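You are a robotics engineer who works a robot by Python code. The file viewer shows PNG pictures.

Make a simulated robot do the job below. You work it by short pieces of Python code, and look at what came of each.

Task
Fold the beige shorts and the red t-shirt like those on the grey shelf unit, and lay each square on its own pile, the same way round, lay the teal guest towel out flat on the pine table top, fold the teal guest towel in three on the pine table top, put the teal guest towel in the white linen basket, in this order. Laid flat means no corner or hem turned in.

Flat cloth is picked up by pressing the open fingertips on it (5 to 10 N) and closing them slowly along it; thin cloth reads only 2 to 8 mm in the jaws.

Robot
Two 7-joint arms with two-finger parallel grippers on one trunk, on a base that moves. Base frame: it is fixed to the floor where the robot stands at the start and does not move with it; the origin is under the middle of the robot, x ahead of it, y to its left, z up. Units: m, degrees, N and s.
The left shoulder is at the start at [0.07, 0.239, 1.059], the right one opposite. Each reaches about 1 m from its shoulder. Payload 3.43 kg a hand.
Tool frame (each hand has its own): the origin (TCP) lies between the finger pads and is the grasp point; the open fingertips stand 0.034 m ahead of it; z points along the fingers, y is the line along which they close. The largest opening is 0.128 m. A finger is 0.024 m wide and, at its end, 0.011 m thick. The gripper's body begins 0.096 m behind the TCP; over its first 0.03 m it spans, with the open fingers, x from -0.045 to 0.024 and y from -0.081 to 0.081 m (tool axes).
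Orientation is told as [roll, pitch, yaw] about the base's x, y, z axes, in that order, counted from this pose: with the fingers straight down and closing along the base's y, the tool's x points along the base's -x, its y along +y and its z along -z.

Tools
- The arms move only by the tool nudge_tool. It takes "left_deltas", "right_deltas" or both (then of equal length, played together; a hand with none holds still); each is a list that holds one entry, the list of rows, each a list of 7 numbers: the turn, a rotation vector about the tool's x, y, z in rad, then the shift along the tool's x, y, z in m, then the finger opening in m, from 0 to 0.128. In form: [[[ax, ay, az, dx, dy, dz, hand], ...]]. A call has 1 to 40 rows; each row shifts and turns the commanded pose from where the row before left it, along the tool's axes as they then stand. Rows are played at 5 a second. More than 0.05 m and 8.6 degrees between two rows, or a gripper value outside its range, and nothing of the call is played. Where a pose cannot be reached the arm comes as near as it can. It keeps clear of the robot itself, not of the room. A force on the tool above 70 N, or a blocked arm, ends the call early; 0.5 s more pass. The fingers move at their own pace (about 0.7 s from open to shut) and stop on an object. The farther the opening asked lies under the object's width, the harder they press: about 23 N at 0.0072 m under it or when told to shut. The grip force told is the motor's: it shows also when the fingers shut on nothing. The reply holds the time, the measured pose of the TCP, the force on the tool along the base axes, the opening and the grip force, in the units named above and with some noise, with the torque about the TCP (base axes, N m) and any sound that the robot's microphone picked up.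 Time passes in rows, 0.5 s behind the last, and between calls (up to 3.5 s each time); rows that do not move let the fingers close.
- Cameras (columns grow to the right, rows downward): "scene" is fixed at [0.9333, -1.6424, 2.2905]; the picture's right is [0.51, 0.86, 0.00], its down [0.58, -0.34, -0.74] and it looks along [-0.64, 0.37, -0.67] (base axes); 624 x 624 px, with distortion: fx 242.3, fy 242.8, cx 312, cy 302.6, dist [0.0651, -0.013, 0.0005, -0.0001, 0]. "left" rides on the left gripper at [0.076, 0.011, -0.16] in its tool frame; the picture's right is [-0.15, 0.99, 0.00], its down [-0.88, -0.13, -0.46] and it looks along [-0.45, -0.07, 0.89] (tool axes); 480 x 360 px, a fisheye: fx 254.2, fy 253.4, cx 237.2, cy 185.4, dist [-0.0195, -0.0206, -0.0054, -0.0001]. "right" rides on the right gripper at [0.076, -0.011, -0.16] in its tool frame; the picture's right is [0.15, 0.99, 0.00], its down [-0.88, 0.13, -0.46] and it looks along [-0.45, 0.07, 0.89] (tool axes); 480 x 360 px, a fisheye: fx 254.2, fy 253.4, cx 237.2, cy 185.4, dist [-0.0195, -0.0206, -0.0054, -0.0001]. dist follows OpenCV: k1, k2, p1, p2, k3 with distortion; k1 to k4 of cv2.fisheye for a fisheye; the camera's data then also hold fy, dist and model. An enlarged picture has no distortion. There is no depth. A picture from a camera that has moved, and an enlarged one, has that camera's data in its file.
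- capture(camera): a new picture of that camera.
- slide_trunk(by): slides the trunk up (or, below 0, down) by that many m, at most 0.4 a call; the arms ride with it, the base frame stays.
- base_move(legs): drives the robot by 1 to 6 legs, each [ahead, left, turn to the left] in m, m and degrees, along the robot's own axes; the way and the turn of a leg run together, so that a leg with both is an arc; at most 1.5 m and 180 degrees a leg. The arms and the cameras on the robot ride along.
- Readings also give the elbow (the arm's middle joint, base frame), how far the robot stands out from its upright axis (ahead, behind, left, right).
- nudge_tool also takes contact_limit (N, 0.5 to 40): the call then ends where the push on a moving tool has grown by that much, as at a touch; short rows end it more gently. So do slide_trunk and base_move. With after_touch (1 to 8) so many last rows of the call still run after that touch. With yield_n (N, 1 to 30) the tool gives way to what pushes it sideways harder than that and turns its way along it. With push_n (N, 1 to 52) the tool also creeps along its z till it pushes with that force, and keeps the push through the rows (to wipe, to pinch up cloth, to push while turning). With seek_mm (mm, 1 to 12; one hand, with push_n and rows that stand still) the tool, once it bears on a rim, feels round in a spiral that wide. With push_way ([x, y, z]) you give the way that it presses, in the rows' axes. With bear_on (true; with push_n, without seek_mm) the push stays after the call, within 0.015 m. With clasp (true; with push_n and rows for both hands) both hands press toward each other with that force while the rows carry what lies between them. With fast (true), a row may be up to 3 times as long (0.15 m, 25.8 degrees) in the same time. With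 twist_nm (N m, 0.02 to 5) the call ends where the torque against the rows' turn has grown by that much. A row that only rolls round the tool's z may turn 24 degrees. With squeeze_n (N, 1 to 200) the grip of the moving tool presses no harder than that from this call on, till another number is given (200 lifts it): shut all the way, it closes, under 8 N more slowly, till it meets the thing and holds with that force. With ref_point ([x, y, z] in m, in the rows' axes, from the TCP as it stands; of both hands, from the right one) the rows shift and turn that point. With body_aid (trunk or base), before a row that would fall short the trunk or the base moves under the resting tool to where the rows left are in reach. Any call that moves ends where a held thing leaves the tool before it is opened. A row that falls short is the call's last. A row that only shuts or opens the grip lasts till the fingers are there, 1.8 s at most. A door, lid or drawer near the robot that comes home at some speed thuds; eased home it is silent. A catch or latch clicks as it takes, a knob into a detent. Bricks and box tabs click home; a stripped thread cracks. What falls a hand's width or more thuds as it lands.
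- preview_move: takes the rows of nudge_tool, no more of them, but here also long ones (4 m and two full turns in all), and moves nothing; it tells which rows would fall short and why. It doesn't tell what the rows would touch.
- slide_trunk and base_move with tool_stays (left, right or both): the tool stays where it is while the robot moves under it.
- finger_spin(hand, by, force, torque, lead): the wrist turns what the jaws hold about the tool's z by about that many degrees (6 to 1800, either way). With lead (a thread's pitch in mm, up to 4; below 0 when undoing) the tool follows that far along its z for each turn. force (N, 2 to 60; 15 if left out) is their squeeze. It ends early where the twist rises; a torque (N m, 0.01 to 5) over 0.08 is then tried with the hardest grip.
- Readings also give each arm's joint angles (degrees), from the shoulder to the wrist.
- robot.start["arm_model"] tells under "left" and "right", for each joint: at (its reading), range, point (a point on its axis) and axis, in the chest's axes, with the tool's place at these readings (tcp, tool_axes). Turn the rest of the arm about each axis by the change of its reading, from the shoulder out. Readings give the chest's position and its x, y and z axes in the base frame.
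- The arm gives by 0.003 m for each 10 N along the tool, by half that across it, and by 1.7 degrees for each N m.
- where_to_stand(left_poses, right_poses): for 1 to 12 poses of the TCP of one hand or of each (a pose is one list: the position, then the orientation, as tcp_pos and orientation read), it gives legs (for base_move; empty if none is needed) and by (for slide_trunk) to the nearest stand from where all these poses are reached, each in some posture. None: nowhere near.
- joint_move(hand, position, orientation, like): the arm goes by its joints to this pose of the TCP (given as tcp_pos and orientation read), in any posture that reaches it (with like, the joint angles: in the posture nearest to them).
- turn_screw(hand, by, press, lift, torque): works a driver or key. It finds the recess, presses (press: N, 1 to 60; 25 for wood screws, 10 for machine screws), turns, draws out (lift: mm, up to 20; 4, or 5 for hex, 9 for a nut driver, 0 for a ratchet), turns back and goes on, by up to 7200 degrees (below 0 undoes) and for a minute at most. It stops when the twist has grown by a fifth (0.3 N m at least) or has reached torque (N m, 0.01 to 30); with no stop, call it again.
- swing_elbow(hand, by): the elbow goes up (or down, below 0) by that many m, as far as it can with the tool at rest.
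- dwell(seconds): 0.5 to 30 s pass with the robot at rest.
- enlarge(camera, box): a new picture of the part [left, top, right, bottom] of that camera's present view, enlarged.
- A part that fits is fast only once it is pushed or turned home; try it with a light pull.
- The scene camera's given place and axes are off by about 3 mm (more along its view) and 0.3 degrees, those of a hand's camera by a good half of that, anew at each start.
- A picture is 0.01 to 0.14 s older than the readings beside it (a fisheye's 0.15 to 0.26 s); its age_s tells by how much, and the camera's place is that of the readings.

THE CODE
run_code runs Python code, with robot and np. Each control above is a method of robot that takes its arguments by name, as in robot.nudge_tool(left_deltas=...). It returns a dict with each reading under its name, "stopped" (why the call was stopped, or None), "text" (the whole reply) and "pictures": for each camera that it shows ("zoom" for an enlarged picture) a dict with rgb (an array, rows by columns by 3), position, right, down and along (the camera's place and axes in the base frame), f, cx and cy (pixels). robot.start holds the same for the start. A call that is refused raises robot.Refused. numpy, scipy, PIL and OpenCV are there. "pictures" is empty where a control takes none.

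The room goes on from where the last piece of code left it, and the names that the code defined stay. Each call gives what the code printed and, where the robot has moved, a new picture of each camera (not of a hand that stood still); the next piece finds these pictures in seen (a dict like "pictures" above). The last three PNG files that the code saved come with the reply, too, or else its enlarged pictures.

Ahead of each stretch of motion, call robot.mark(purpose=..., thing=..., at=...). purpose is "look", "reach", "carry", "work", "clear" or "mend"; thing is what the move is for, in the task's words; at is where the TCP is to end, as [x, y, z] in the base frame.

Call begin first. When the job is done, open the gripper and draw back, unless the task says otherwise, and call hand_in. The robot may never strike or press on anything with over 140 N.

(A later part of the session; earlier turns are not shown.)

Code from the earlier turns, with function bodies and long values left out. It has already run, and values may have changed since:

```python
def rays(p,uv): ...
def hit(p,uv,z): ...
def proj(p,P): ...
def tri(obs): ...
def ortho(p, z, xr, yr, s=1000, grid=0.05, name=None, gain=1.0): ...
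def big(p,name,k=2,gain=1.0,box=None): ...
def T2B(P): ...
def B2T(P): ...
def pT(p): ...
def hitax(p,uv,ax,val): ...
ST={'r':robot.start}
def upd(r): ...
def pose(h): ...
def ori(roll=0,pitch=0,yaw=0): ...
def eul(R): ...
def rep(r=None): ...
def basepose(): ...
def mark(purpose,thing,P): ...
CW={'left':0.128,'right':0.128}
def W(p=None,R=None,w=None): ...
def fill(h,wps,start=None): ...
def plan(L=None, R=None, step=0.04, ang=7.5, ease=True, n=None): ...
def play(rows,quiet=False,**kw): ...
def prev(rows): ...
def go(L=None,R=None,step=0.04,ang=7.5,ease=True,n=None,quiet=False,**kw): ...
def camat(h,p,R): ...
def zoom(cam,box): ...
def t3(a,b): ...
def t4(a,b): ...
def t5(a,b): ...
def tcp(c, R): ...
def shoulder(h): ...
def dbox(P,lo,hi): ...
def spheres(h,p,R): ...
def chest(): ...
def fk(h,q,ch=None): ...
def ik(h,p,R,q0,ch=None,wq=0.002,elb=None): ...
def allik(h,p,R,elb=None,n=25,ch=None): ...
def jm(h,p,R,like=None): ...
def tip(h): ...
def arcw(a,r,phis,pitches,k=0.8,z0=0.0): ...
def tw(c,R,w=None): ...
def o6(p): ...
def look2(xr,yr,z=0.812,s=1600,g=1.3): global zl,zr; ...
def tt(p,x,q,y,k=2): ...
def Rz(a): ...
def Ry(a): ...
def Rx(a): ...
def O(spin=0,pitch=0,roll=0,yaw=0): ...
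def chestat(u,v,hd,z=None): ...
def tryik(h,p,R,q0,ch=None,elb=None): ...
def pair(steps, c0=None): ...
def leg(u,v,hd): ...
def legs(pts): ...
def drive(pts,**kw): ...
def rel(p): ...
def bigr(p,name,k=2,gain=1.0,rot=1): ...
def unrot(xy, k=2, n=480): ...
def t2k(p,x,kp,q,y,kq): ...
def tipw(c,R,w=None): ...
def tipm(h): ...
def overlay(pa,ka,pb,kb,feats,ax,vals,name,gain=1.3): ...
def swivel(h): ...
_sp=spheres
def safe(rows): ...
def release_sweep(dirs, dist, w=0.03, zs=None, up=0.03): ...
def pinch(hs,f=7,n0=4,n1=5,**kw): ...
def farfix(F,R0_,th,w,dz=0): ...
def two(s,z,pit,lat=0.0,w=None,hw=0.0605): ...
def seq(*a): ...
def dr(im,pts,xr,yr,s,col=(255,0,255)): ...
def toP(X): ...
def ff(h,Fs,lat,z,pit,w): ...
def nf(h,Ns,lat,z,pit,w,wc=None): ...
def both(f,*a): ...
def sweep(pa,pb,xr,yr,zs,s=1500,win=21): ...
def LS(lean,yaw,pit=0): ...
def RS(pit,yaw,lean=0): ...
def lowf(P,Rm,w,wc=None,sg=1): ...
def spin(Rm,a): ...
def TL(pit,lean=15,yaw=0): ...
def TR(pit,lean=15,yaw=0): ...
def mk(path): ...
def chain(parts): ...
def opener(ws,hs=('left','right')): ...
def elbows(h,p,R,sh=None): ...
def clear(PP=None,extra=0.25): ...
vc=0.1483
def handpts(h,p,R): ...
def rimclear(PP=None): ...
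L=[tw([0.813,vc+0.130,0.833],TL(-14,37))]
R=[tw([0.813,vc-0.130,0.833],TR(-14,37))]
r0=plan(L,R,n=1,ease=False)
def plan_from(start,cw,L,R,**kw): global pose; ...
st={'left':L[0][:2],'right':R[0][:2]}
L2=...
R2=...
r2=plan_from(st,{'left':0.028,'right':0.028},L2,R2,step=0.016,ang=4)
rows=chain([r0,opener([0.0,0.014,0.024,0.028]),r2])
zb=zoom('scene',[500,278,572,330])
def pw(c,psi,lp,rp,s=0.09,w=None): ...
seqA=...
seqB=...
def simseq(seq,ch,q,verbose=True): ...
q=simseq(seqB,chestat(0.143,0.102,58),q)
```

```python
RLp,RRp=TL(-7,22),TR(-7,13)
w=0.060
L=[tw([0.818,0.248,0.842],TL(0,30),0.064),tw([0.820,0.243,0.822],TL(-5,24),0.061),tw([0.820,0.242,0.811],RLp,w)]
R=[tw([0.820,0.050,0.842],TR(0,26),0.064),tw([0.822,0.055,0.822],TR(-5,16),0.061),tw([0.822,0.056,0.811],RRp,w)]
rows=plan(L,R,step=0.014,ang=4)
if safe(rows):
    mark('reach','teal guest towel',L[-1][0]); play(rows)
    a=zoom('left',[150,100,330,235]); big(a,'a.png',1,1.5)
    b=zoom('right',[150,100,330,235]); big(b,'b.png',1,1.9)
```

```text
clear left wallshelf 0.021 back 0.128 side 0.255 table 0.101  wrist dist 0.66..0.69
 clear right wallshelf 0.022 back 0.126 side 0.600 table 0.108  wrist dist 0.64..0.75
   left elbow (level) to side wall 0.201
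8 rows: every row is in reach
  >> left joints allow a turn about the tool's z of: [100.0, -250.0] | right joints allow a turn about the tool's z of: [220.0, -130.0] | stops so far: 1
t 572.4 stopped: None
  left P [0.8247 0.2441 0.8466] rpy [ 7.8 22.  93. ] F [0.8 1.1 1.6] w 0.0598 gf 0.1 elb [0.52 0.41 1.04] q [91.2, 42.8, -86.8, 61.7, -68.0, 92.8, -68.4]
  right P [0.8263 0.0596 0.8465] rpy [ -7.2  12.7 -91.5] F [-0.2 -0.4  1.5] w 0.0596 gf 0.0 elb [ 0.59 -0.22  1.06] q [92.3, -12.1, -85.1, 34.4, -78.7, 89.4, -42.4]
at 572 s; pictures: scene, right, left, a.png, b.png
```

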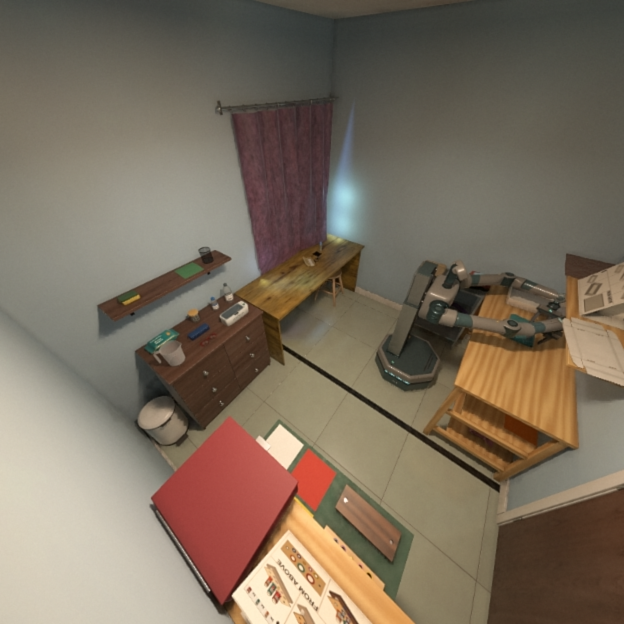

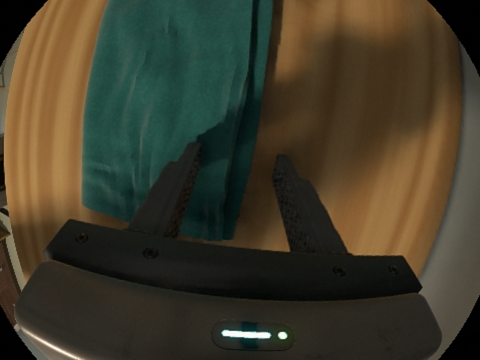

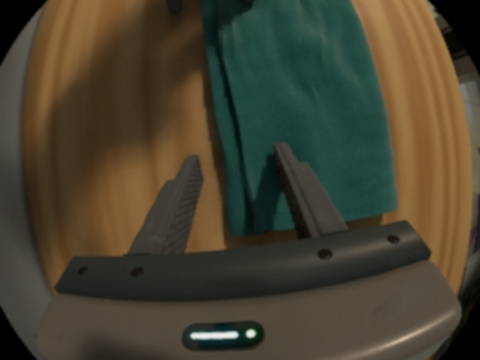

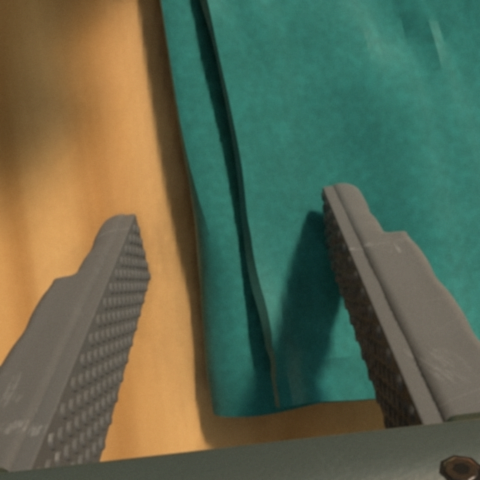

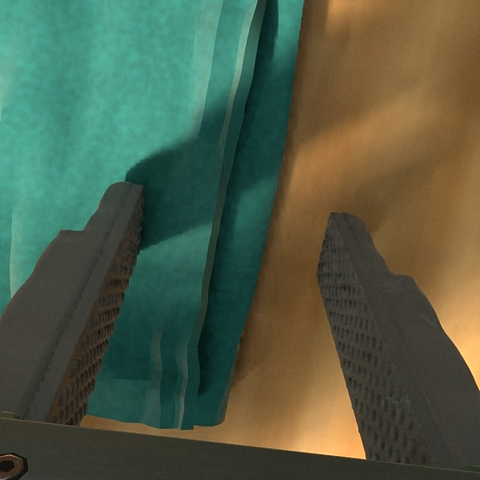

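```python
hs=('left','right')
way=np.mean([pose(h)[1].T@np.array([0,0,-1.]) for h in hs],0); way/=np.linalg.norm(way)
ws=[0.060,0.060,0.060,0.060,0.053,0.046,0.039,0.032,0.025,0.018,0.012,0.0,0.0,0.0]
sh=[0,0,0,0.0033,0.0033,0.0033,0.0033,0.0033,0.0033,0.002,0.001,0,0,0]
rows={}
for h in hs:
    Rm=pose(h)[1]; d=Rm.T@np.array([-1.,0,0])
    rows[h]=[[0,0,0,*[float(x) for x in d*s],w] for w,s in zip(ws,sh)]
mark('work','teal guest towel',pose('left')[0]+[-0.023,0,-0.005])
play(rows,push_n=6,push_way=[float(x) for x in way])
print(tip('left'),tip('right'))
a=zoom('left',[150,100,330,235]); big(a,'a.png',1,1.5)
b=zoom('right',[150,100,330,235]); big(b,'b.png',1,1.9)
z=zoom('scene',[505,305,565,365]); big(z,'c.png',1,1.2)
```

```text
>> left joints allow a turn about the tool's z of: [110.0, -250.0] | right joints allow a turn about the tool's z of: [210.0, -130.0] | stops so far: 1
t 575.5 stopped: None
  left P [0.801  0.2429 0.8459] rpy [ 7.6 22.1 92.7] F [ 2.2 -0.8  6.5] w 0.0102 gf 22.1 elb [0.5  0.43 1.04] q [90.8, 46.4, -86.3, 69.0, -68.0, 91.4, -65.1]
  right P [0.8016 0.0601 0.8458] rpy [ -7.3  13.  -91.5] F [0.4 1.8 7.3] w 0.009 gf 23.0 elb [ 0.6  -0.25  1.05] q [91.7, -7.7, -85.1, 46.2, -78.7, 87.8, -35.1]
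[0.7966 0.2412 0.8102] [0.7972 0.0561 0.8102]
at 576 s; pictures: scene, right, left, a.png, b.png, c.png
```

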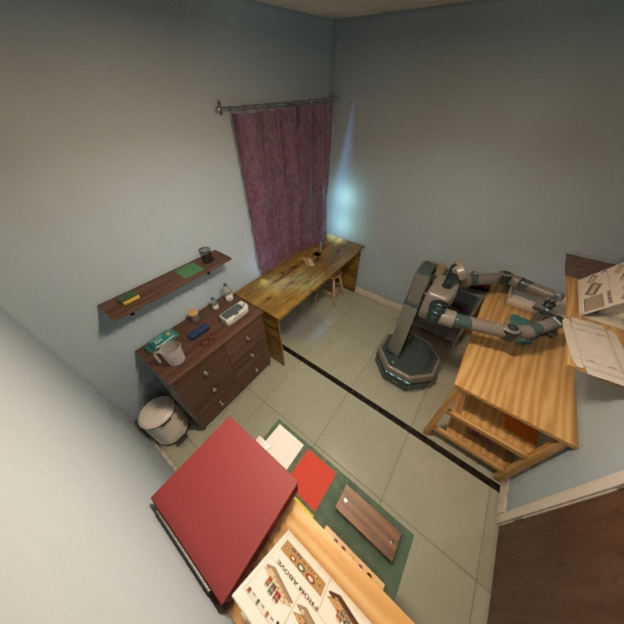

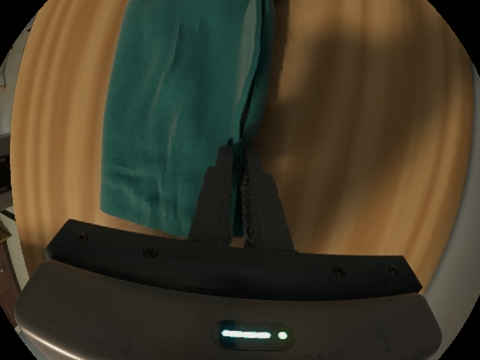

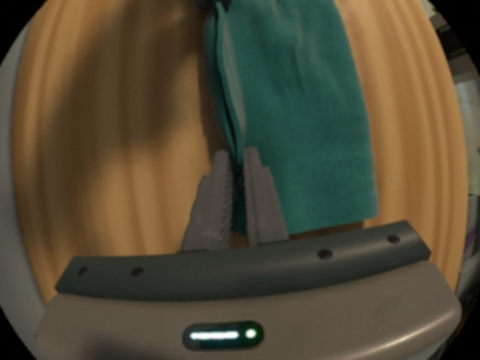

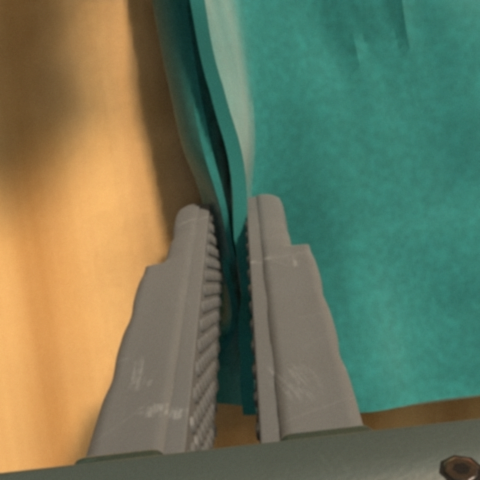

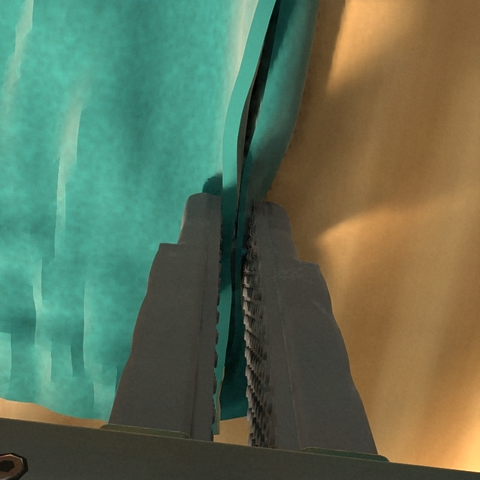

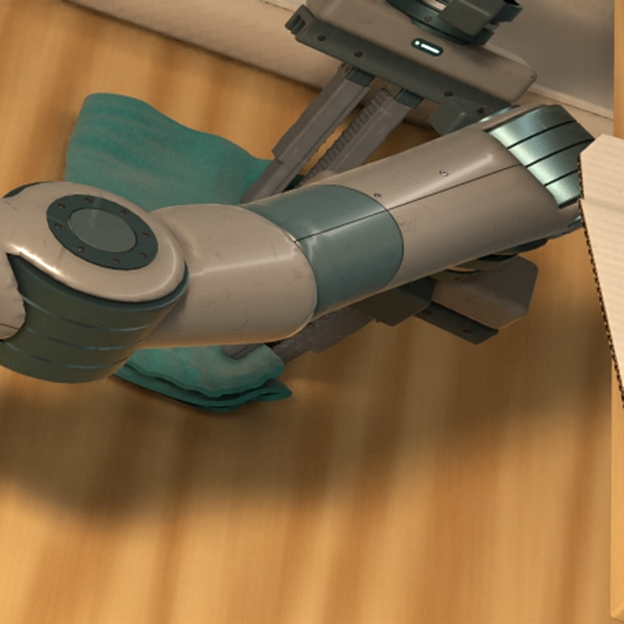

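```python
print(tipm('left'),tipm('right'))
S=0.0815
def runseq(seq,step=0.018,ang=4,s=None,**kw):
    ww=[pw(c,psi,lp,rp,s=s or S) for c,psi,lp,rp in seq]
    return plan([x[0] for x in ww],[x[1] for x in ww],step=step,ang=ang,**kw),ww[-1][0][0]
seq=[((0.780,0.149,0.848),0,(9,25),(18,15)),((0.742,0.149,0.905),0,(21,28),(37,12)),((0.715,0.149,0.975),3,(28,31),(54,9))]
rows,end=runseq(seq)
if safe(rows):
    mark('carry','teal guest towel',end); play(rows)
    z=zoom('scene',[480,280,570,370]); big(z,'a.png',1,1.2)
    zl=pT(robot.capture(camera='left')['pictures']['left']); zr=pT(robot.capture(camera='right')['pictures']['right'])
    big(zl,'b.png',2,1.2); big(zr,'c.png',2,1.4)
```

```text
[0.7971 0.2301 0.8147] [0.7975 0.0678 0.8129]
 clear left wallshelf 0.031 back 0.152 side 0.298 table 0.100  wrist dist 0.49..0.67
 clear right wallshelf 0.030 back 0.150 side 0.595 table 0.107  wrist dist 0.49..0.73
   left elbow (level) to side wall 0.134
17 rows: every row is in reach
  >> left joints allow a turn about the tool's z of: [120.0, -230.0] | right joints allow a turn about the tool's z of: [180.0, -210.0] | stops so far: 1
t 579.5 stopped: None
  left P [0.6966 0.2464 0.9972] rpy [-31.5  26.8  77.5] F [ 2.2 -1.6 -1.2] w 0.0084 gf 17.5 elb [0.33 0.54 1.06] q [97.1, 73.3, -74.6, 112.3, -74.1, 69.4, -53.8]
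  right P [0.6919 0.0608 0.9922] rpy [ 54.3   5.2 -79.8] F [ 2.8  2.5 -2.1] w 0.0073 gf 19.3 elb [ 0.58 -0.31  1.2 ] q [113.3, 0.7, -95.9, 112.9, -124.8, 85.9, 20.3]
at 580 s; pictures: scene, right, left, a.png, b.png, c.png
```

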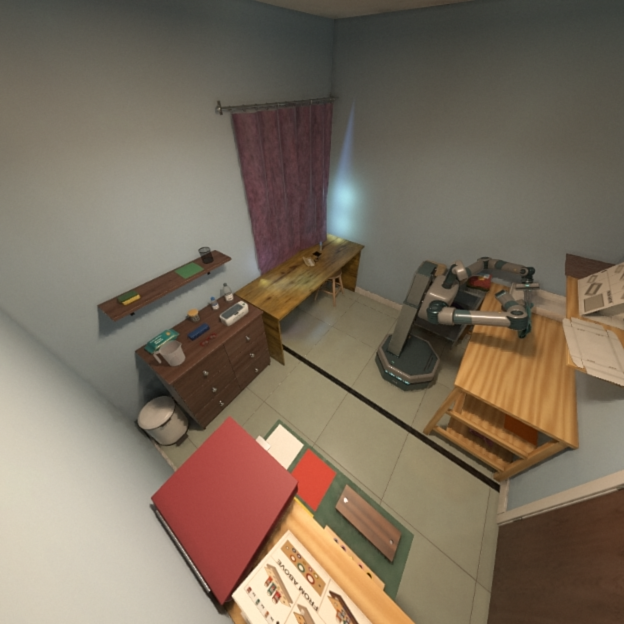

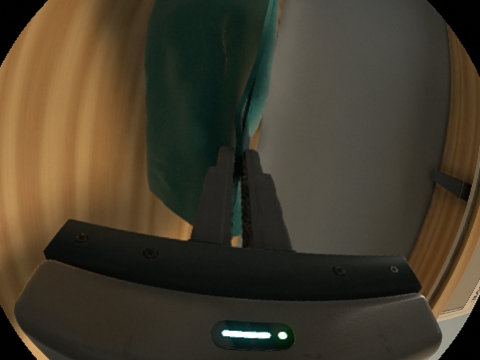

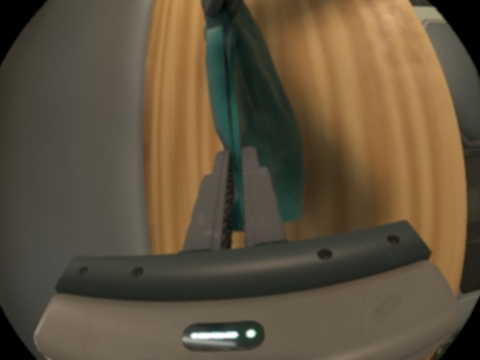

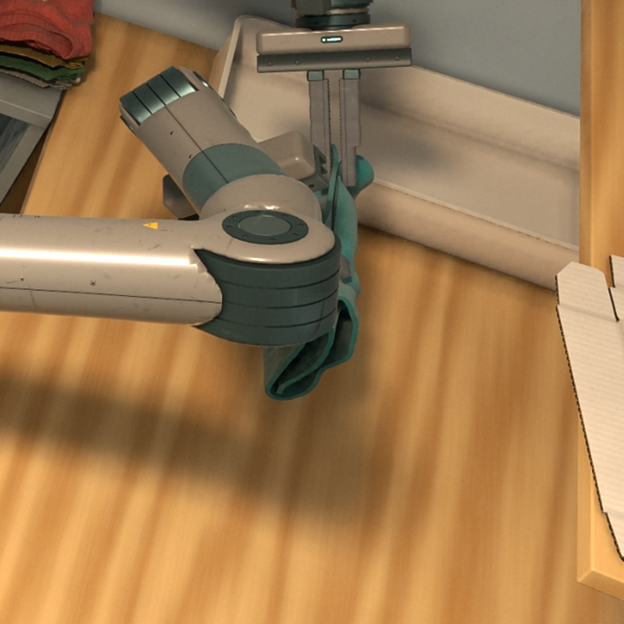

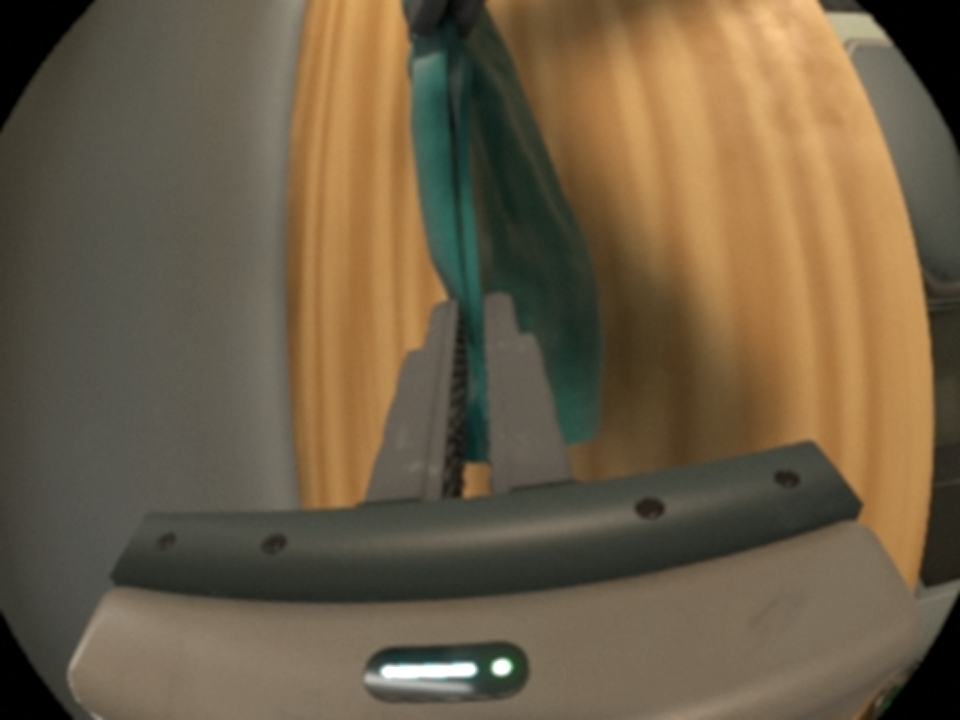

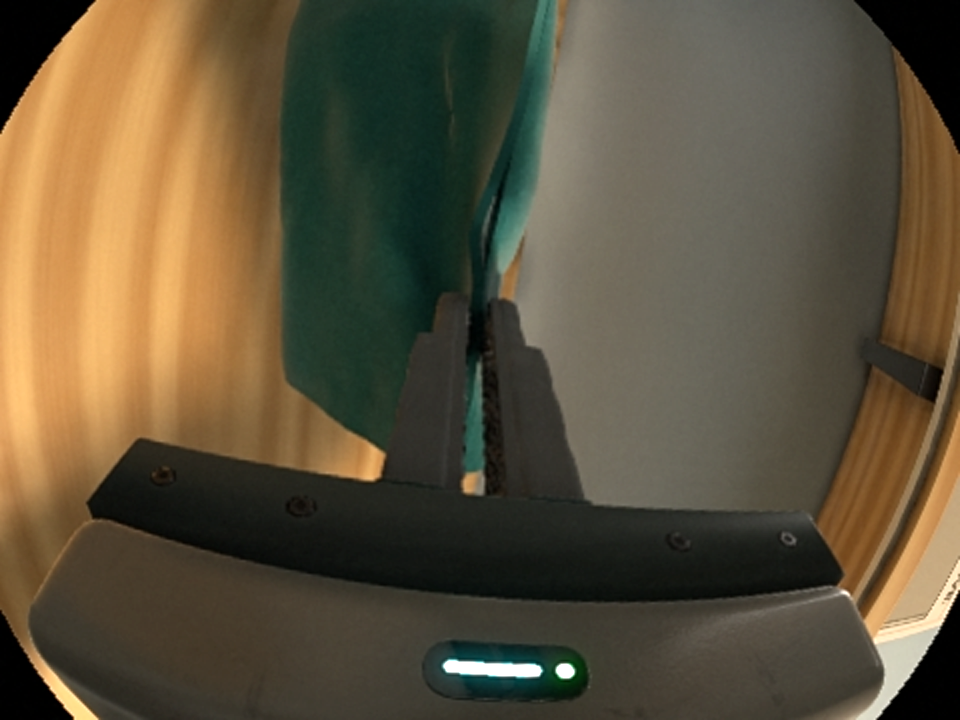

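```python
a=zoom('right',[380,100,480,260]); big(a,'a.png',1.3,1.8)
b=zoom('right',[330,0,480,150]); big(b,'b.png',1.3,1.8)
for uv in ((432,175),(440,171),(436,181),(469,185),(467,199)):
    print(uv,hit(zr,[uv],1.18).round(3),hitax(zr,[uv],0,1.06).round(3))
for uv in ((438,10),(447,60),(448,130),(415,255)): print('wall line',uv,hitax(zr,[uv],0,1.06).round(3))
print(zr['position'],swivel('right'),swivel('left'),shoulder('right'))
```

```text
(432, 175) [[1.005 0.09  1.18 ]] [[1.06  0.089 1.192]]
(440, 171) [[0.948 0.102 1.18 ]] [[1.06  0.102 1.207]]
(436, 181) [[0.958 0.085 1.18 ]] [[1.06  0.08  1.204]]
(469, 185) [[0.792 0.101 1.18 ]] [[1.06  0.098 1.286]]
(467, 199) [[0.786 0.088 1.18 ]] [[1.06  0.07  1.291]]
wall line (438, 10) [[1.06  0.468 1.188]]
wall line (447, 60) [[1.06  0.333 1.196]]
wall line (448, 130) [[1.06  0.184 1.207]]
wall line (415, 255) [[ 1.06  -0.075  1.216]]
[0.5455 0.1043 1.0827] 0.36504032197286557 -0.23165820100979875 [ 0.1835 -0.3371  1.0335]
at 583 s; pictures: a.png, b.png
```

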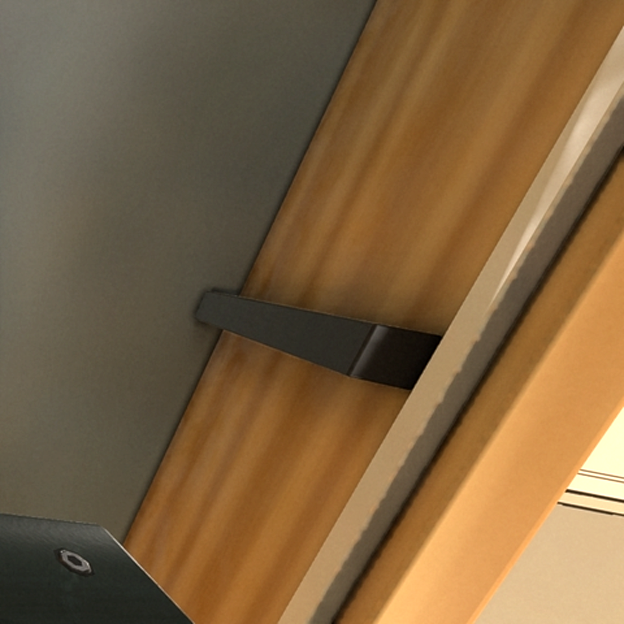

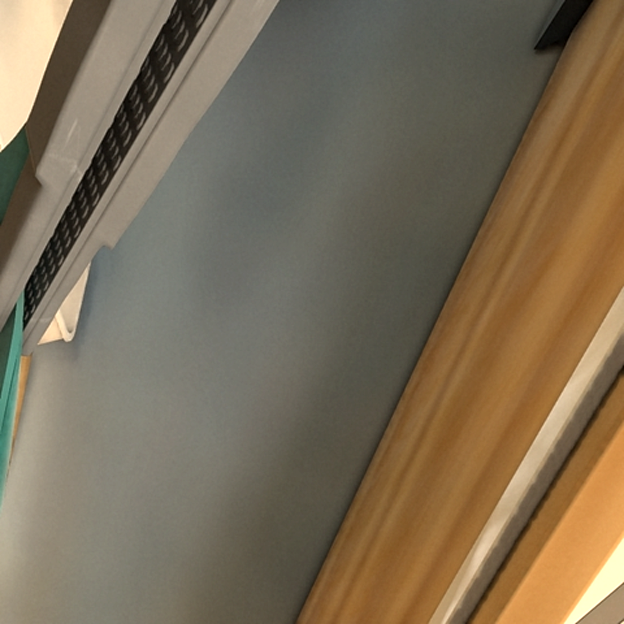

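```python
k=1.3
for uv in ((195,318),(206,291),(222,330),(243,294)): print(uv,hitax(a,[(uv[0]/k,uv[1]/k)],0,1.06).round(3))
for uv in ((352,378),(374,324),(412,389)): print('front',uv,hit(a,[(uv[0]/k,uv[1]/k)],1.19).round(3))
for uv in ((536,50),(563,45)): print('2nd',uv,hitax(b,[(uv[0]/k,uv[1]/k)],0,1.06).round(3))
seq=[((0.735,0.19,1.012),28,(30,33),(70,5)),((0.785,0.285,1.03),60,(30,36),(81,0))]
rows,end=runseq(seq,step=0.025,ang=5.5)
safe(rows)
# least-change IK along the path, as a guess at the arm's own choice
for h in ('left','right'):
    q=np.array(ST['r'][h+'_joint angles'],float); P,Q=plan.last[h]
    for i,(p,Rm) in enumerate(zip(P,Q)):
        q,e,an,el=ik(h,p,Rm,q,wq=0.002)
        if i%4==0 or i==len(P)-1: print(h,i,q.round(0),el.round(2))
```

```text
(195, 318) [[1.06  0.081 1.189]]
(206, 291) [[1.06  0.1   1.189]]
(222, 330) [[1.06  0.077 1.205]]
(243, 294) [[1.06  0.102 1.207]]
front (352, 378) [[0.841 0.082 1.19 ]]
front (374, 324) [[0.846 0.101 1.19 ]]
front (412, 389) [[0.807 0.085 1.19 ]]
2nd (536, 50) [[1.06  0.577 1.189]]
2nd (563, 45) [[1.06  0.573 1.202]]
 clear left wallshelf 0.067 back 0.322 side 0.300 table 0.214  wrist dist 0.42..0.49
 clear right wallshelf 0.034 back 0.221 side 0.571 table 0.158  wrist dist 0.48..0.64
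   left elbow (level) to side wall 0.129
12 rows: every row is in reach
left 0 [ 97.  73. -75. 112. -74.  69. -54.] [0.34 0.54 1.06]
left 4 [101.  76. -74. 120. -84.  71. -31.] [0.31 0.55 1.07]
left 8 [104.  76. -73. 125. -97.  78.  -8.] [0.31 0.55 1.07]
left 12 [ 106.   74.  -74.  124. -106.   86.    9.] [0.32 0.55 1.08]
right 0 [ 113.    1.  -96.  112. -125.   86.   20.] [ 0.58 -0.31  1.2 ]
right 4 [ 112.    5.  -99.  112. -141.   71.   11.] [ 0.58 -0.34  1.19]
right 8 [ 107.    7. -100.  101. -155.   46.    3.] [ 0.6  -0.35  1.15]
right 12 [ 101.   -0. -101.   76. -161.   15.   -4.] [ 0.6  -0.3   1.11]
at 583 s; pictures: scene
```

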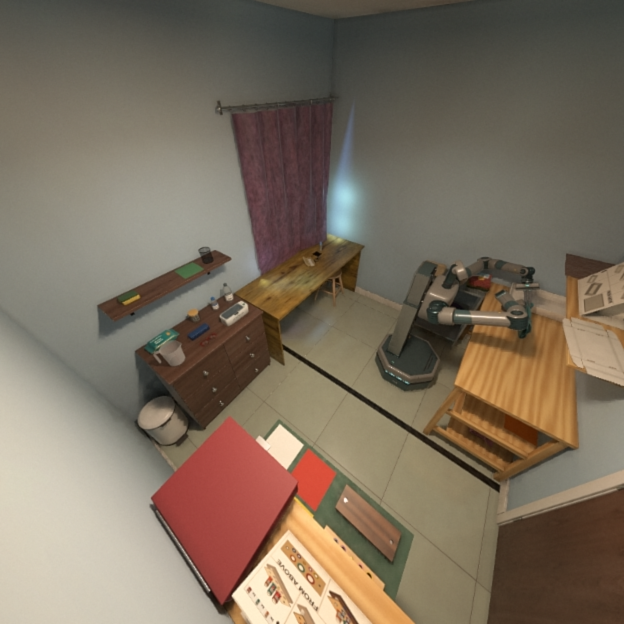

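```python
mark('carry','teal guest towel',end); play(rows)
z=zoom('scene',[470,265,590,385]); big(z,'a.png',1,1.2)
```

```text
>> left joints allow a turn about the tool's z of: [180.0, -160.0] | right joints allow a turn about the tool's z of: [190.0, -170.0] | stops so far: 1
t 586.3 stopped: None
  left P [0.6905 0.3247 1.0543] rpy [-35.7  30.9 129.7] F [ 2.6 -1.3 -2.9] w 0.0079 gf 16.0 elb [0.32 0.55 1.08] q [106.5, 74.5, -74.9, 125.0, -106.0, 85.8, 8.9]
  right P [0.8383 0.2152 1.0353] rpy [ 80.6  -0.1 -29.7] F [-0.9  1.   1.9] w 0.0073 gf 19.2 elb [ 0.61 -0.31  1.09] q [97.3, 0.5, -94.1, 77.3, -147.9, 17.5, -22.7]
at 587 s; pictures: scene, right, left, a.png
```

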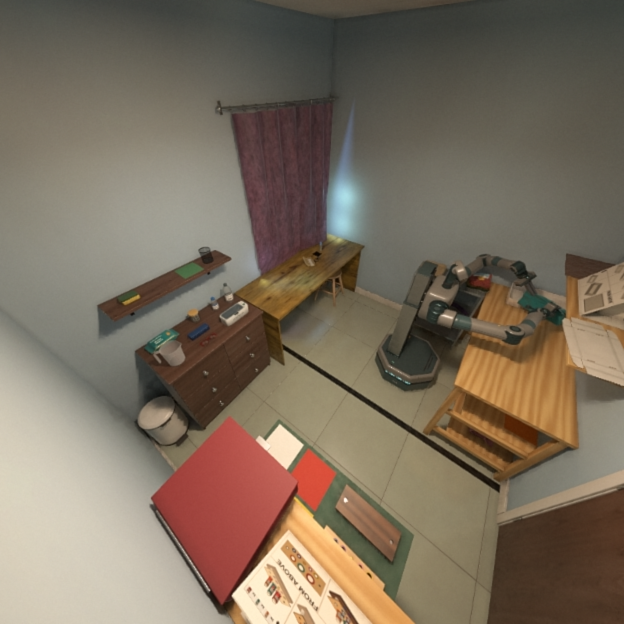

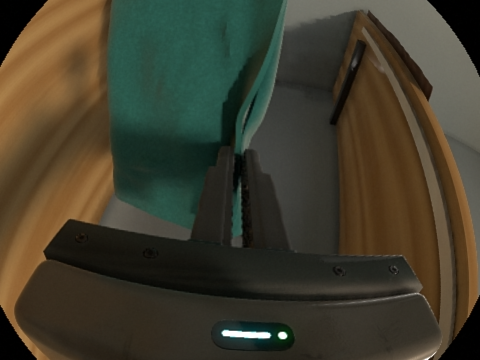

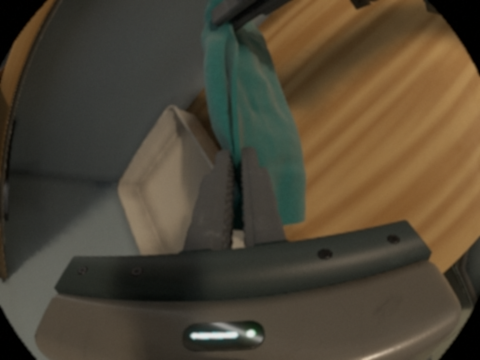

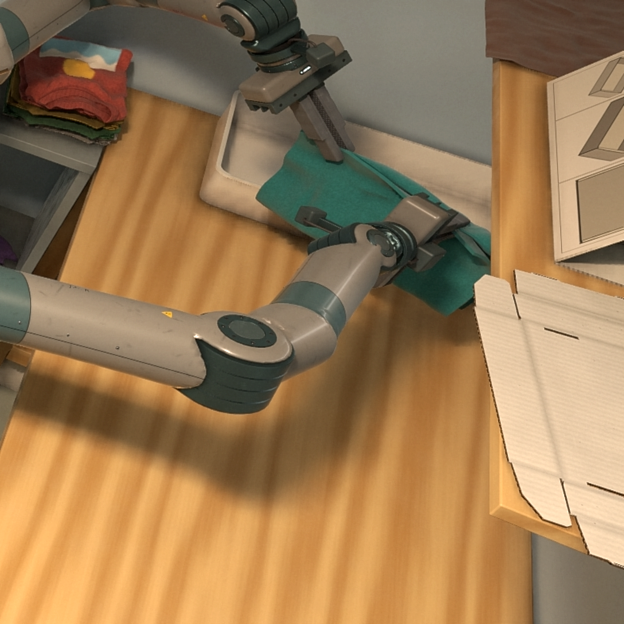

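```python
def simbase(pts,q0=None,n=8):
    b0=np.array(basepose()); q={h:np.array(ST['r'][h+'_joint angles'],float) for h in hs}
    if q0: q.update(q0)
    for b1 in pts:
        for t in np.linspace(0,1,n+1)[1:]:
            b=b0+(np.array(b1)-b0)*t; ch=chestat(b[0]+0.004,b[1],b[2]); o=[]
            for h in hs:
                p,Rm=pose(h); q[h],e,an,el=ik(h,p,Rm,q[h],ch=ch,wq=0.002); o.append('%s e%.3f %s'%(q[h].round(0).astype(int),e,el.round(2)))
            print(b.round(2),*o)
        b0=np.array(b1)
    return q
qB=simbase([(0.138,0.10,52)])
print()
p,Rm=pose('right'); qr=tryik('right',p,Rm,ST['r']['right_joint angles'],elb=1.02)
qB2=simbase([(0.138,0.10,52)],{'right':qr})
print(legs([(0.138,0.10,52)]))
```

```text
[ 0.11 -0.07  6.67] [ 105   63  -76  123 -108   84   12] e0.000 [0.32 0.56 1.1 ] [  96   12  -92   87 -151   23  -22] e0.000 [ 0.64 -0.32  1.07]
[ 0.12 -0.05 13.15] [ 104   52  -77  120 -109   83   15] e0.000 [0.33 0.57 1.11] [  95   24  -91   97 -153   28  -20] e0.000 [ 0.67 -0.32  1.07]
[ 0.12 -0.02 19.62] [ 104   41  -78  117 -110   82   17] e0.000 [0.33 0.58 1.13] [  95   37  -90  106 -154   31  -19] e0.000 [ 0.69 -0.32  1.06]
[ 0.12  0.   26.1 ] [ 104   31  -78  114 -111   81   19] e0.000 [0.33 0.58 1.14] [  95   49  -90  115 -155   33  -19] e0.000 [ 0.7  -0.32  1.06]
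[ 0.13  0.03 32.58] [ 104   21  -78  110 -112   80   19] e0.000 [0.33 0.58 1.14] [  95   62  -90  122 -154   35  -19] e0.000 [ 0.71 -0.32  1.05]
[ 0.13  0.05 39.05] [ 105   11  -78  106 -112   78   19] e0.000 [0.32 0.58 1.15] [  97   76  -91  128 -152   34  -21] e0.000 [ 0.7  -0.32  1.05]
[ 0.13  0.08 45.52] [ 106    2  -78  102 -112   76   19] e0.000 [0.31 0.57 1.16] [  97   90  -90  133 -147   33  -26] e0.000 [ 0.69 -0.32  1.04]
[ 0.14  0.1  52.  ] [ 106   -6  -77   98 -112   75   18] e0.000 [0.31 0.57 1.16] [  95  105  -86  137 -140   29  -34] e0.000 [ 0.66 -0.32  1.03]

   right [  87.   -0.  -79.   76. -135.   25.  -50.] err 0.000 0.0 elb [ 0.61 -0.3   1.02]
[ 0.11 -0.07  6.67] [ 105   63  -76  123 -108   84   12] e0.000 [0.32 0.56 1.1 ] [  85   11  -76   87 -140   31  -46] e0.000 [ 0.64 -0.31  1.  ]
[ 0.12 -0.05 13.15] [ 104   52  -77  120 -109   83   15] e0.000 [0.33 0.57 1.11] [  82   23  -73   97 -143   35  -44] e0.000 [ 0.67 -0.31  0.99]
[ 0.12 -0.02 19.62] [ 104   41  -78  117 -110   82   17] e0.000 [0.33 0.58 1.13] [  81   35  -70  106 -144   38  -41] e0.000 [ 0.69 -0.31  0.98]
[ 0.12  0.   26.1 ] [ 104   31  -78  114 -111   81   19] e0.000 [0.33 0.58 1.14] [  79   47  -68  115 -145   40  -38] e0.000 [ 0.7  -0.31  0.98]
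[ 0.13  0.03 32.58] [ 104   21  -78  110 -112   80   19] e0.000 [0.33 0.58 1.14] [  76   60  -66  122 -145   40  -36] e0.000 [ 0.71 -0.31  0.99]
[ 0.13  0.05 39.05] [ 105   11  -78  106 -112   78   19] e0.000 [0.32 0.58 1.15] [  74   74  -64  128 -145   38  -32] e0.000 [ 0.71 -0.32  1.01]
[ 0.13  0.08 45.52] [ 106    2  -78  102 -112   76   19] e0.000 [0.31 0.57 1.16] [  73   90  -65  133 -147   33  -27] e0.000 [ 0.69 -0.32  1.04]
[ 0.14  0.1  52.  ] [ 106   -6  -77   98 -112   75   18] e0.000 [0.31 0.57 1.16] [  75  106  -71  137 -149   26  -23] e0.000 [ 0.66 -0.32  1.06]
[[0.11542227507181532, 0.17192244235078094, 51.8]]
at 587 s; pictures: none, as the robot has not moved
```

```python
mark('carry','teal guest towel',pose('left')[0])
r=drive([(0.117,-0.002,26),(0.132,0.095,52)],tool_stays='both')
print([l for l in r['text'].split('\n') if not l.startswith(('left_','right_'))])
z=zoom('scene',[470,255,590,375]); big(z,'a.png',1,1.2)
zl=pT(robot.capture(camera='left')['pictures']['left']); zr=pT(robot.capture(camera='right')['pictures']['right'])
big(zl,'b.png',2,1.3); big(zr,'c.png',2,1.4)
```

```text
t 595.2 stopped: None
  left P [0.6914 0.3242 1.0542] rpy [-35.6  30.5 130.2] F [ 3.   1.5 -1.2] w 0.0079 gf 16.4 elb [0.3  0.56 1.16] q [106.9, -7.7, -77.1, 95.6, -111.5, 74.8, 16.8]
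  right P [0.8392 0.2145 1.035 ] rpy [ 80.6  -0.1 -29.8] F [ 0.2  5.6 -3. ] w 0.0073 gf 19.2 elb [ 0.65 -0.31  1.02] q [97.8, 105.1, -87.4, 136.1, -137.7, 29.5, -36.5]
base [ 0.135  0.096 52.4  ]
['time_s: 595.2', 'trunk travel left (down, up): [-0.513, 0.427]', 'robot x, y, heading: [0.0863, 0.141, 75.4]', 'stands out: [0.56, 0.3, 0.3, 0.74]', 'chest position: [0.0882, 0.1417, 1.0322]', 'chest axes: [[0.2509, 0.968, -0.0025], [-0.968, 0.2509, 0.0026], [0.0032, 0.0018, 1.0]]', 'stops so far: 1']
at 596 s; pictures: scene, a.png, b.png, c.png
```

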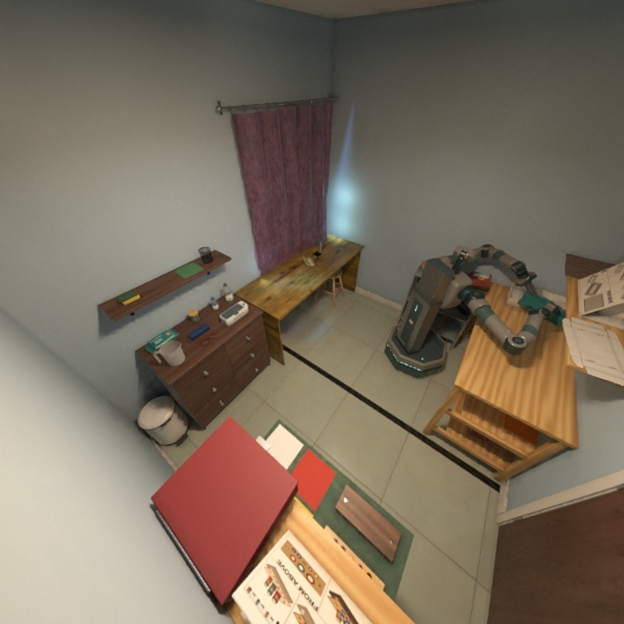

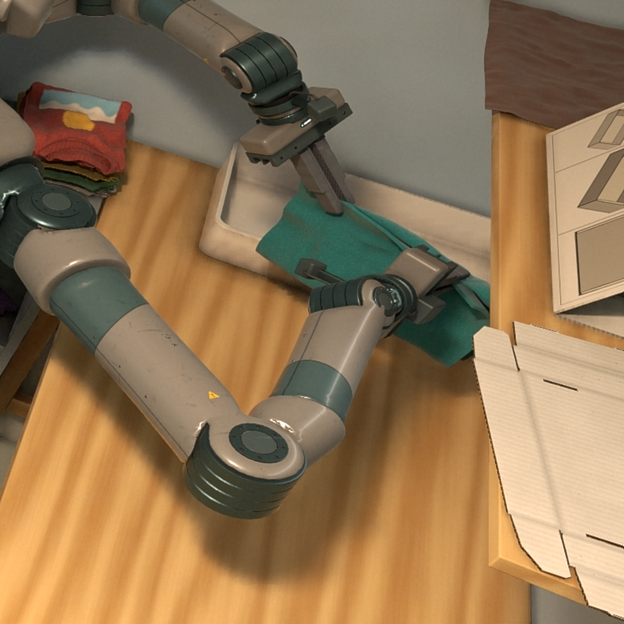

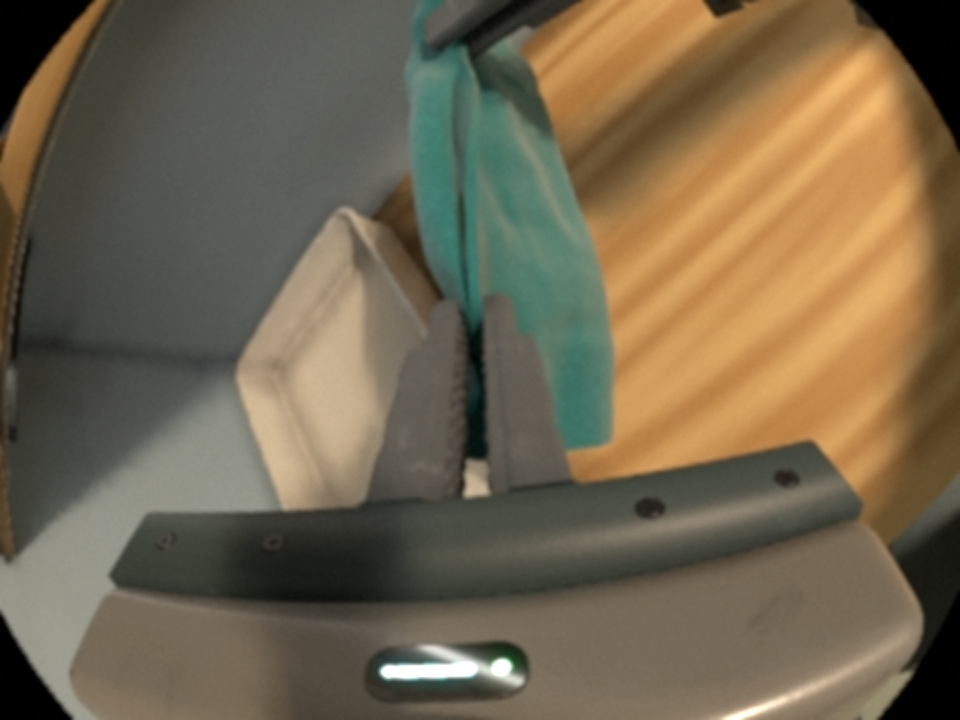

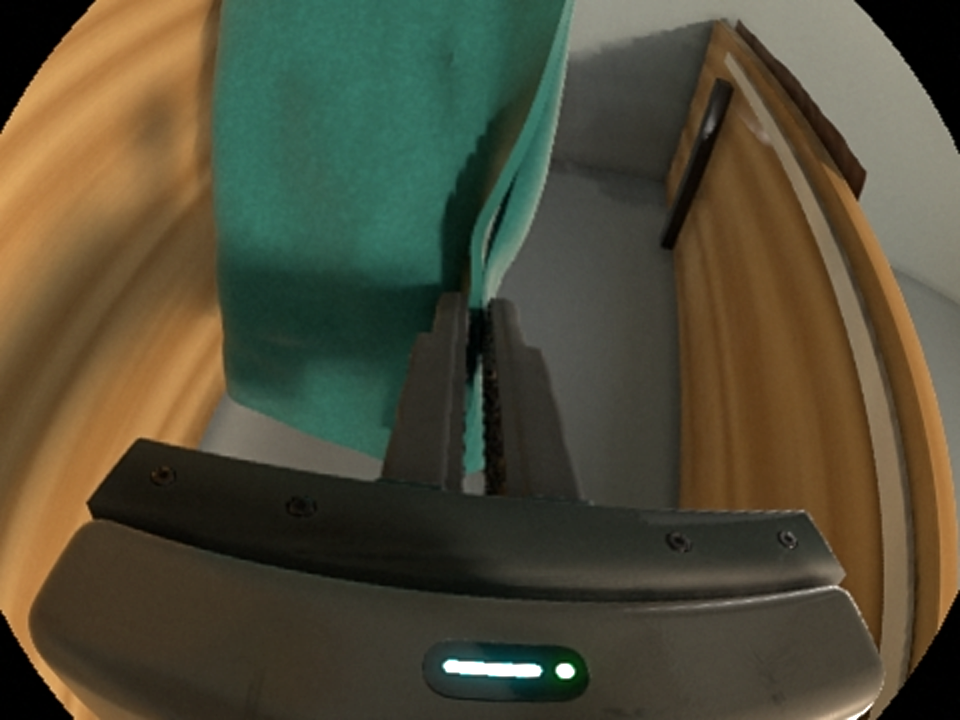

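```python
print('towel bottom left',tri([(zl,(611/2,441/2)),(z,(257,247))]))
print('towel bottom right',tri([(zr,(228/2,396/2)),(z,(450,365))]))
for zz in (0.865,0.875,0.885,0.895):
    print(zz,'L far rim',hit(zl,[(281/2,505/2),(238/2,375/2)],zz)[:,:2].round(3).tolist(),'near rim',hit(zl,[(345/2,208/2),(420/2,320/2)],zz)[:,:2].round(3).tolist(),'scene far',hit(z,[(440,199)],zz)[:,:2].round(3).tolist(), 'scene near',hit(z,[(240,237)],zz)[:,:2].round(3).tolist())
print('floor corners',hit(zl,[(283/2,378/2),(357/2,262/2),(335/2,490/2)],0.807).round(3))
a=zoom('left',[100,90,270,260]); big(a,'a.png',1.5,1.2)
b=zoom('scene',[500,275,570,345]); big(b,'b.png',1.5,1.2)
```

```text
towel bottom left (array([0.6566, 0.3452, 0.9174]), [0.0048, 0.0048])
towel bottom right (array([0.8975, 0.2051, 0.9195]), [0.0045, 0.0045])
0.865 L far rim [[0.839, 0.728], [1.03, 0.714]] near rim [[1.034, 0.438], [0.856, 0.435]] scene far [[0.906, 0.759]] scene near [[0.643, 0.442]]
0.875 L far rim [[0.832, 0.714], [1.017, 0.7]] near rim [[1.021, 0.432], [0.849, 0.429]] scene far [[0.901, 0.741]] scene near [[0.64, 0.425]]
0.885 L far rim [[0.825, 0.699], [1.005, 0.686]] near rim [[1.009, 0.427], [0.841, 0.424]] scene far [[0.896, 0.722]] scene near [[0.637, 0.409]]
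0.895 L far rim [[0.819, 0.685], [0.992, 0.672]] near rim [[0.996, 0.422], [0.834, 0.418]] scene far [[0.891, 0.704]] scene near [[0.634, 0.393]]
floor corners [[1.012 0.694 0.807]
 [1.026 0.495 0.807]
 [0.832 0.691 0.807]]
at 596 s; pictures: a.png, b.png
```

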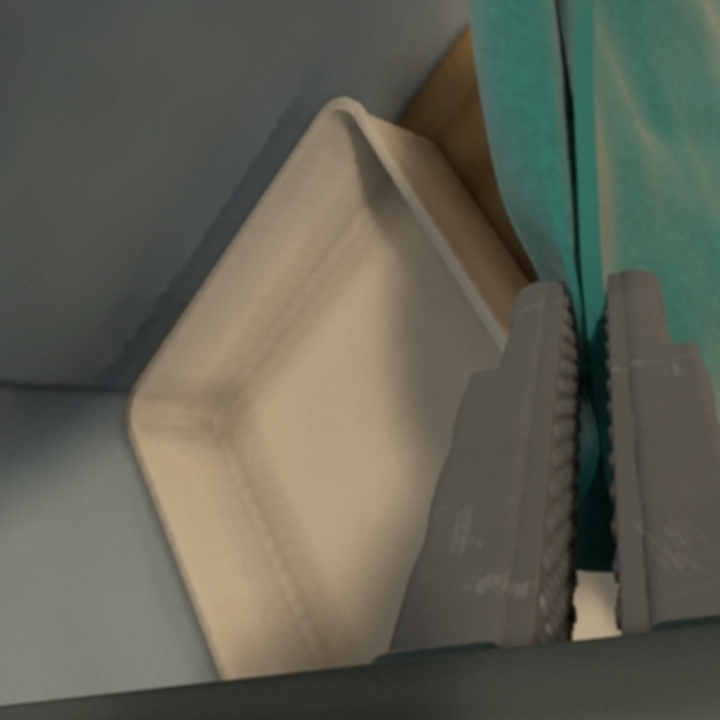

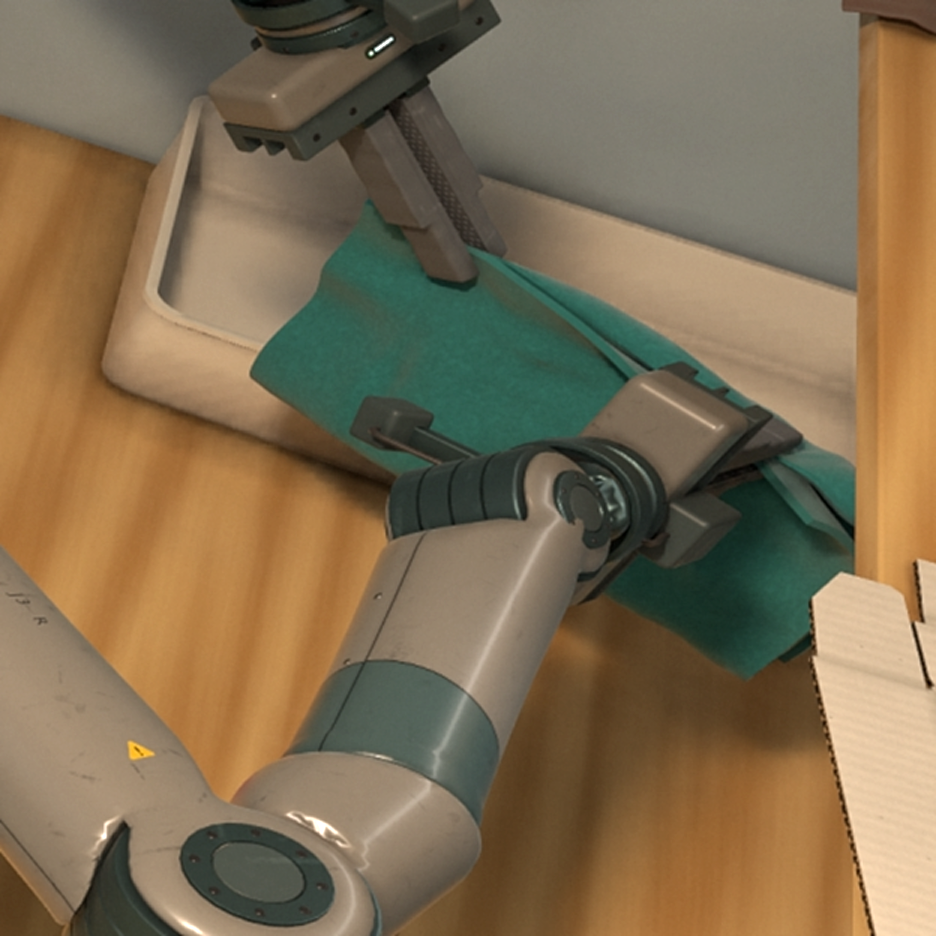

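```python
uc=0.802
seq1=[((0.795,0.37,1.028),80,(30,36),(81,0)),((uc,0.46,1.022),90,(30,35),(80,-1)),((uc,0.503,0.995),90,(30,33),(72,-2)),((uc,0.508,0.955),90,(29,31),(62,-3))]
seq2=[((uc,0.535,0.915),90,(27,28),(51,-4)),((uc,0.575,0.875),90,(22,26),(38,-5)),((uc,0.603,0.843),90,(14,24),(22,-6)),((uc,0.616,0.826),90,(7,23),(10,-6))]
def inner(PP=None):
    walls=[((0.605,0.425,0.8),(1.035,0.447,0.876)),((0.605,0.69,0.8),(1.035,0.72,0.876)),((0.605,0.425,0.8),(0.627,0.72,0.876)),((1.01,0.425,0.8),(1.035,0.72,0.876))]
    for h,(P,Q) in (PP or plan.last).items():
        m=9
        for p,Rm in zip(P,Q):
            C,r,d=_sp(h,p,Rm); F=np.array([p+Rm@np.array([x,y,zz]) for x in (-0.012,0.012) for y in (-0.035,0.035) for zz in (0.0,-0.05,-0.09)])
            for lo,hi in walls: m=min(m,(dbox(C[:6],lo,hi)-r[:6]).min(),dbox(handpts(h,p,Rm),lo,hi).min(),dbox(F,lo,hi).min())
        print('   basket walls',h,round(m,3))
def lc(every=4):
    for h in plan.last:
        q=np.array(ST['r'][h+'_joint angles'],float); P,Q=plan.last[h]
        for i,(p,Rm) in enumerate(zip(P,Q)):
            q,e,an,el=ik(h,p,Rm,q,wq=0.002)
            if i%every==0 or i==len(P)-1: print(h,i,q.round(0),el.round(2),round(e,3))
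rows,end=runseq(seq1+seq2,step=0.022,ang=4.5); safe(rows); inner(); lc()
```

```text
clear left wallshelf 0.061 back 0.313 side 0.036 table 0.111  wrist dist 0.57..0.69
 clear right wallshelf 0.025 back 0.105 side 0.046 table 0.118  wrist dist 0.36..0.75
   left elbow (level) to side wall 0.064
27 rows: every row is in reach
   basket walls left 0.04
   basket walls right 0.043
left 0 [ 107.   -7.  -77.   96. -112.   75.   16.] [0.3  0.56 1.16] 0.0
left 4 [ 109.   -8.  -79.   94. -114.   81.   28.] [0.31 0.55 1.17] 0.0
left 8 [ 109.   -8.  -81.   90. -115.   85.   33.] [0.3  0.55 1.17] 0.0
left 12 [ 107.   -5.  -84.   85. -116.   84.   30.] [0.29 0.57 1.16] 0.0
left 16 [ 102.   -5.  -88.   83. -117.   83.   30.] [0.3  0.58 1.12] 0.0
left 20 [  97.   -2.  -88.   76. -115.   78.   24.] [0.29 0.6  1.08] 0.0
left 24 [  92.   -1.  -86.   68. -109.   75.   15.] [0.28 0.61 1.05] 0.0
left 27 [  90.   -1.  -83.   62. -103.   74.    9.] [0.28 0.61 1.04] 0.0
right 0 [  98.  105.  -88.  136. -138.   30.  -36.] [ 0.66 -0.32  1.02] 0.0
right 4 [  91.   94.  -84.  122. -110.   17.  -66.] [ 0.71 -0.26  1.03] 0.0
right 8 [  88.   82.  -82.  108.  -69.   17. -110.] [ 0.76 -0.18  1.03] 0.0
right 12 [  91.   69.  -84.   97.  -71.   24. -110.] [ 0.79 -0.09  1.04] 0.0
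right 16 [ 96.  62. -91.  93. -83.  37. -97.] [ 0.8  -0.04  1.06] 0.0
right 20 [ 99.  47. -97.  79. -85.  52. -94.] [0.79 0.07 1.08] 0.0
right 24 [  99.   31. -101.   57.  -82.   68. -101.] [0.75 0.18 1.09] 0.0
right 27 [  98.   18. -102.   35.  -80.   79. -111.] [0.7  0.27 1.08] 0.0
at 596 s; pictures: scene
```

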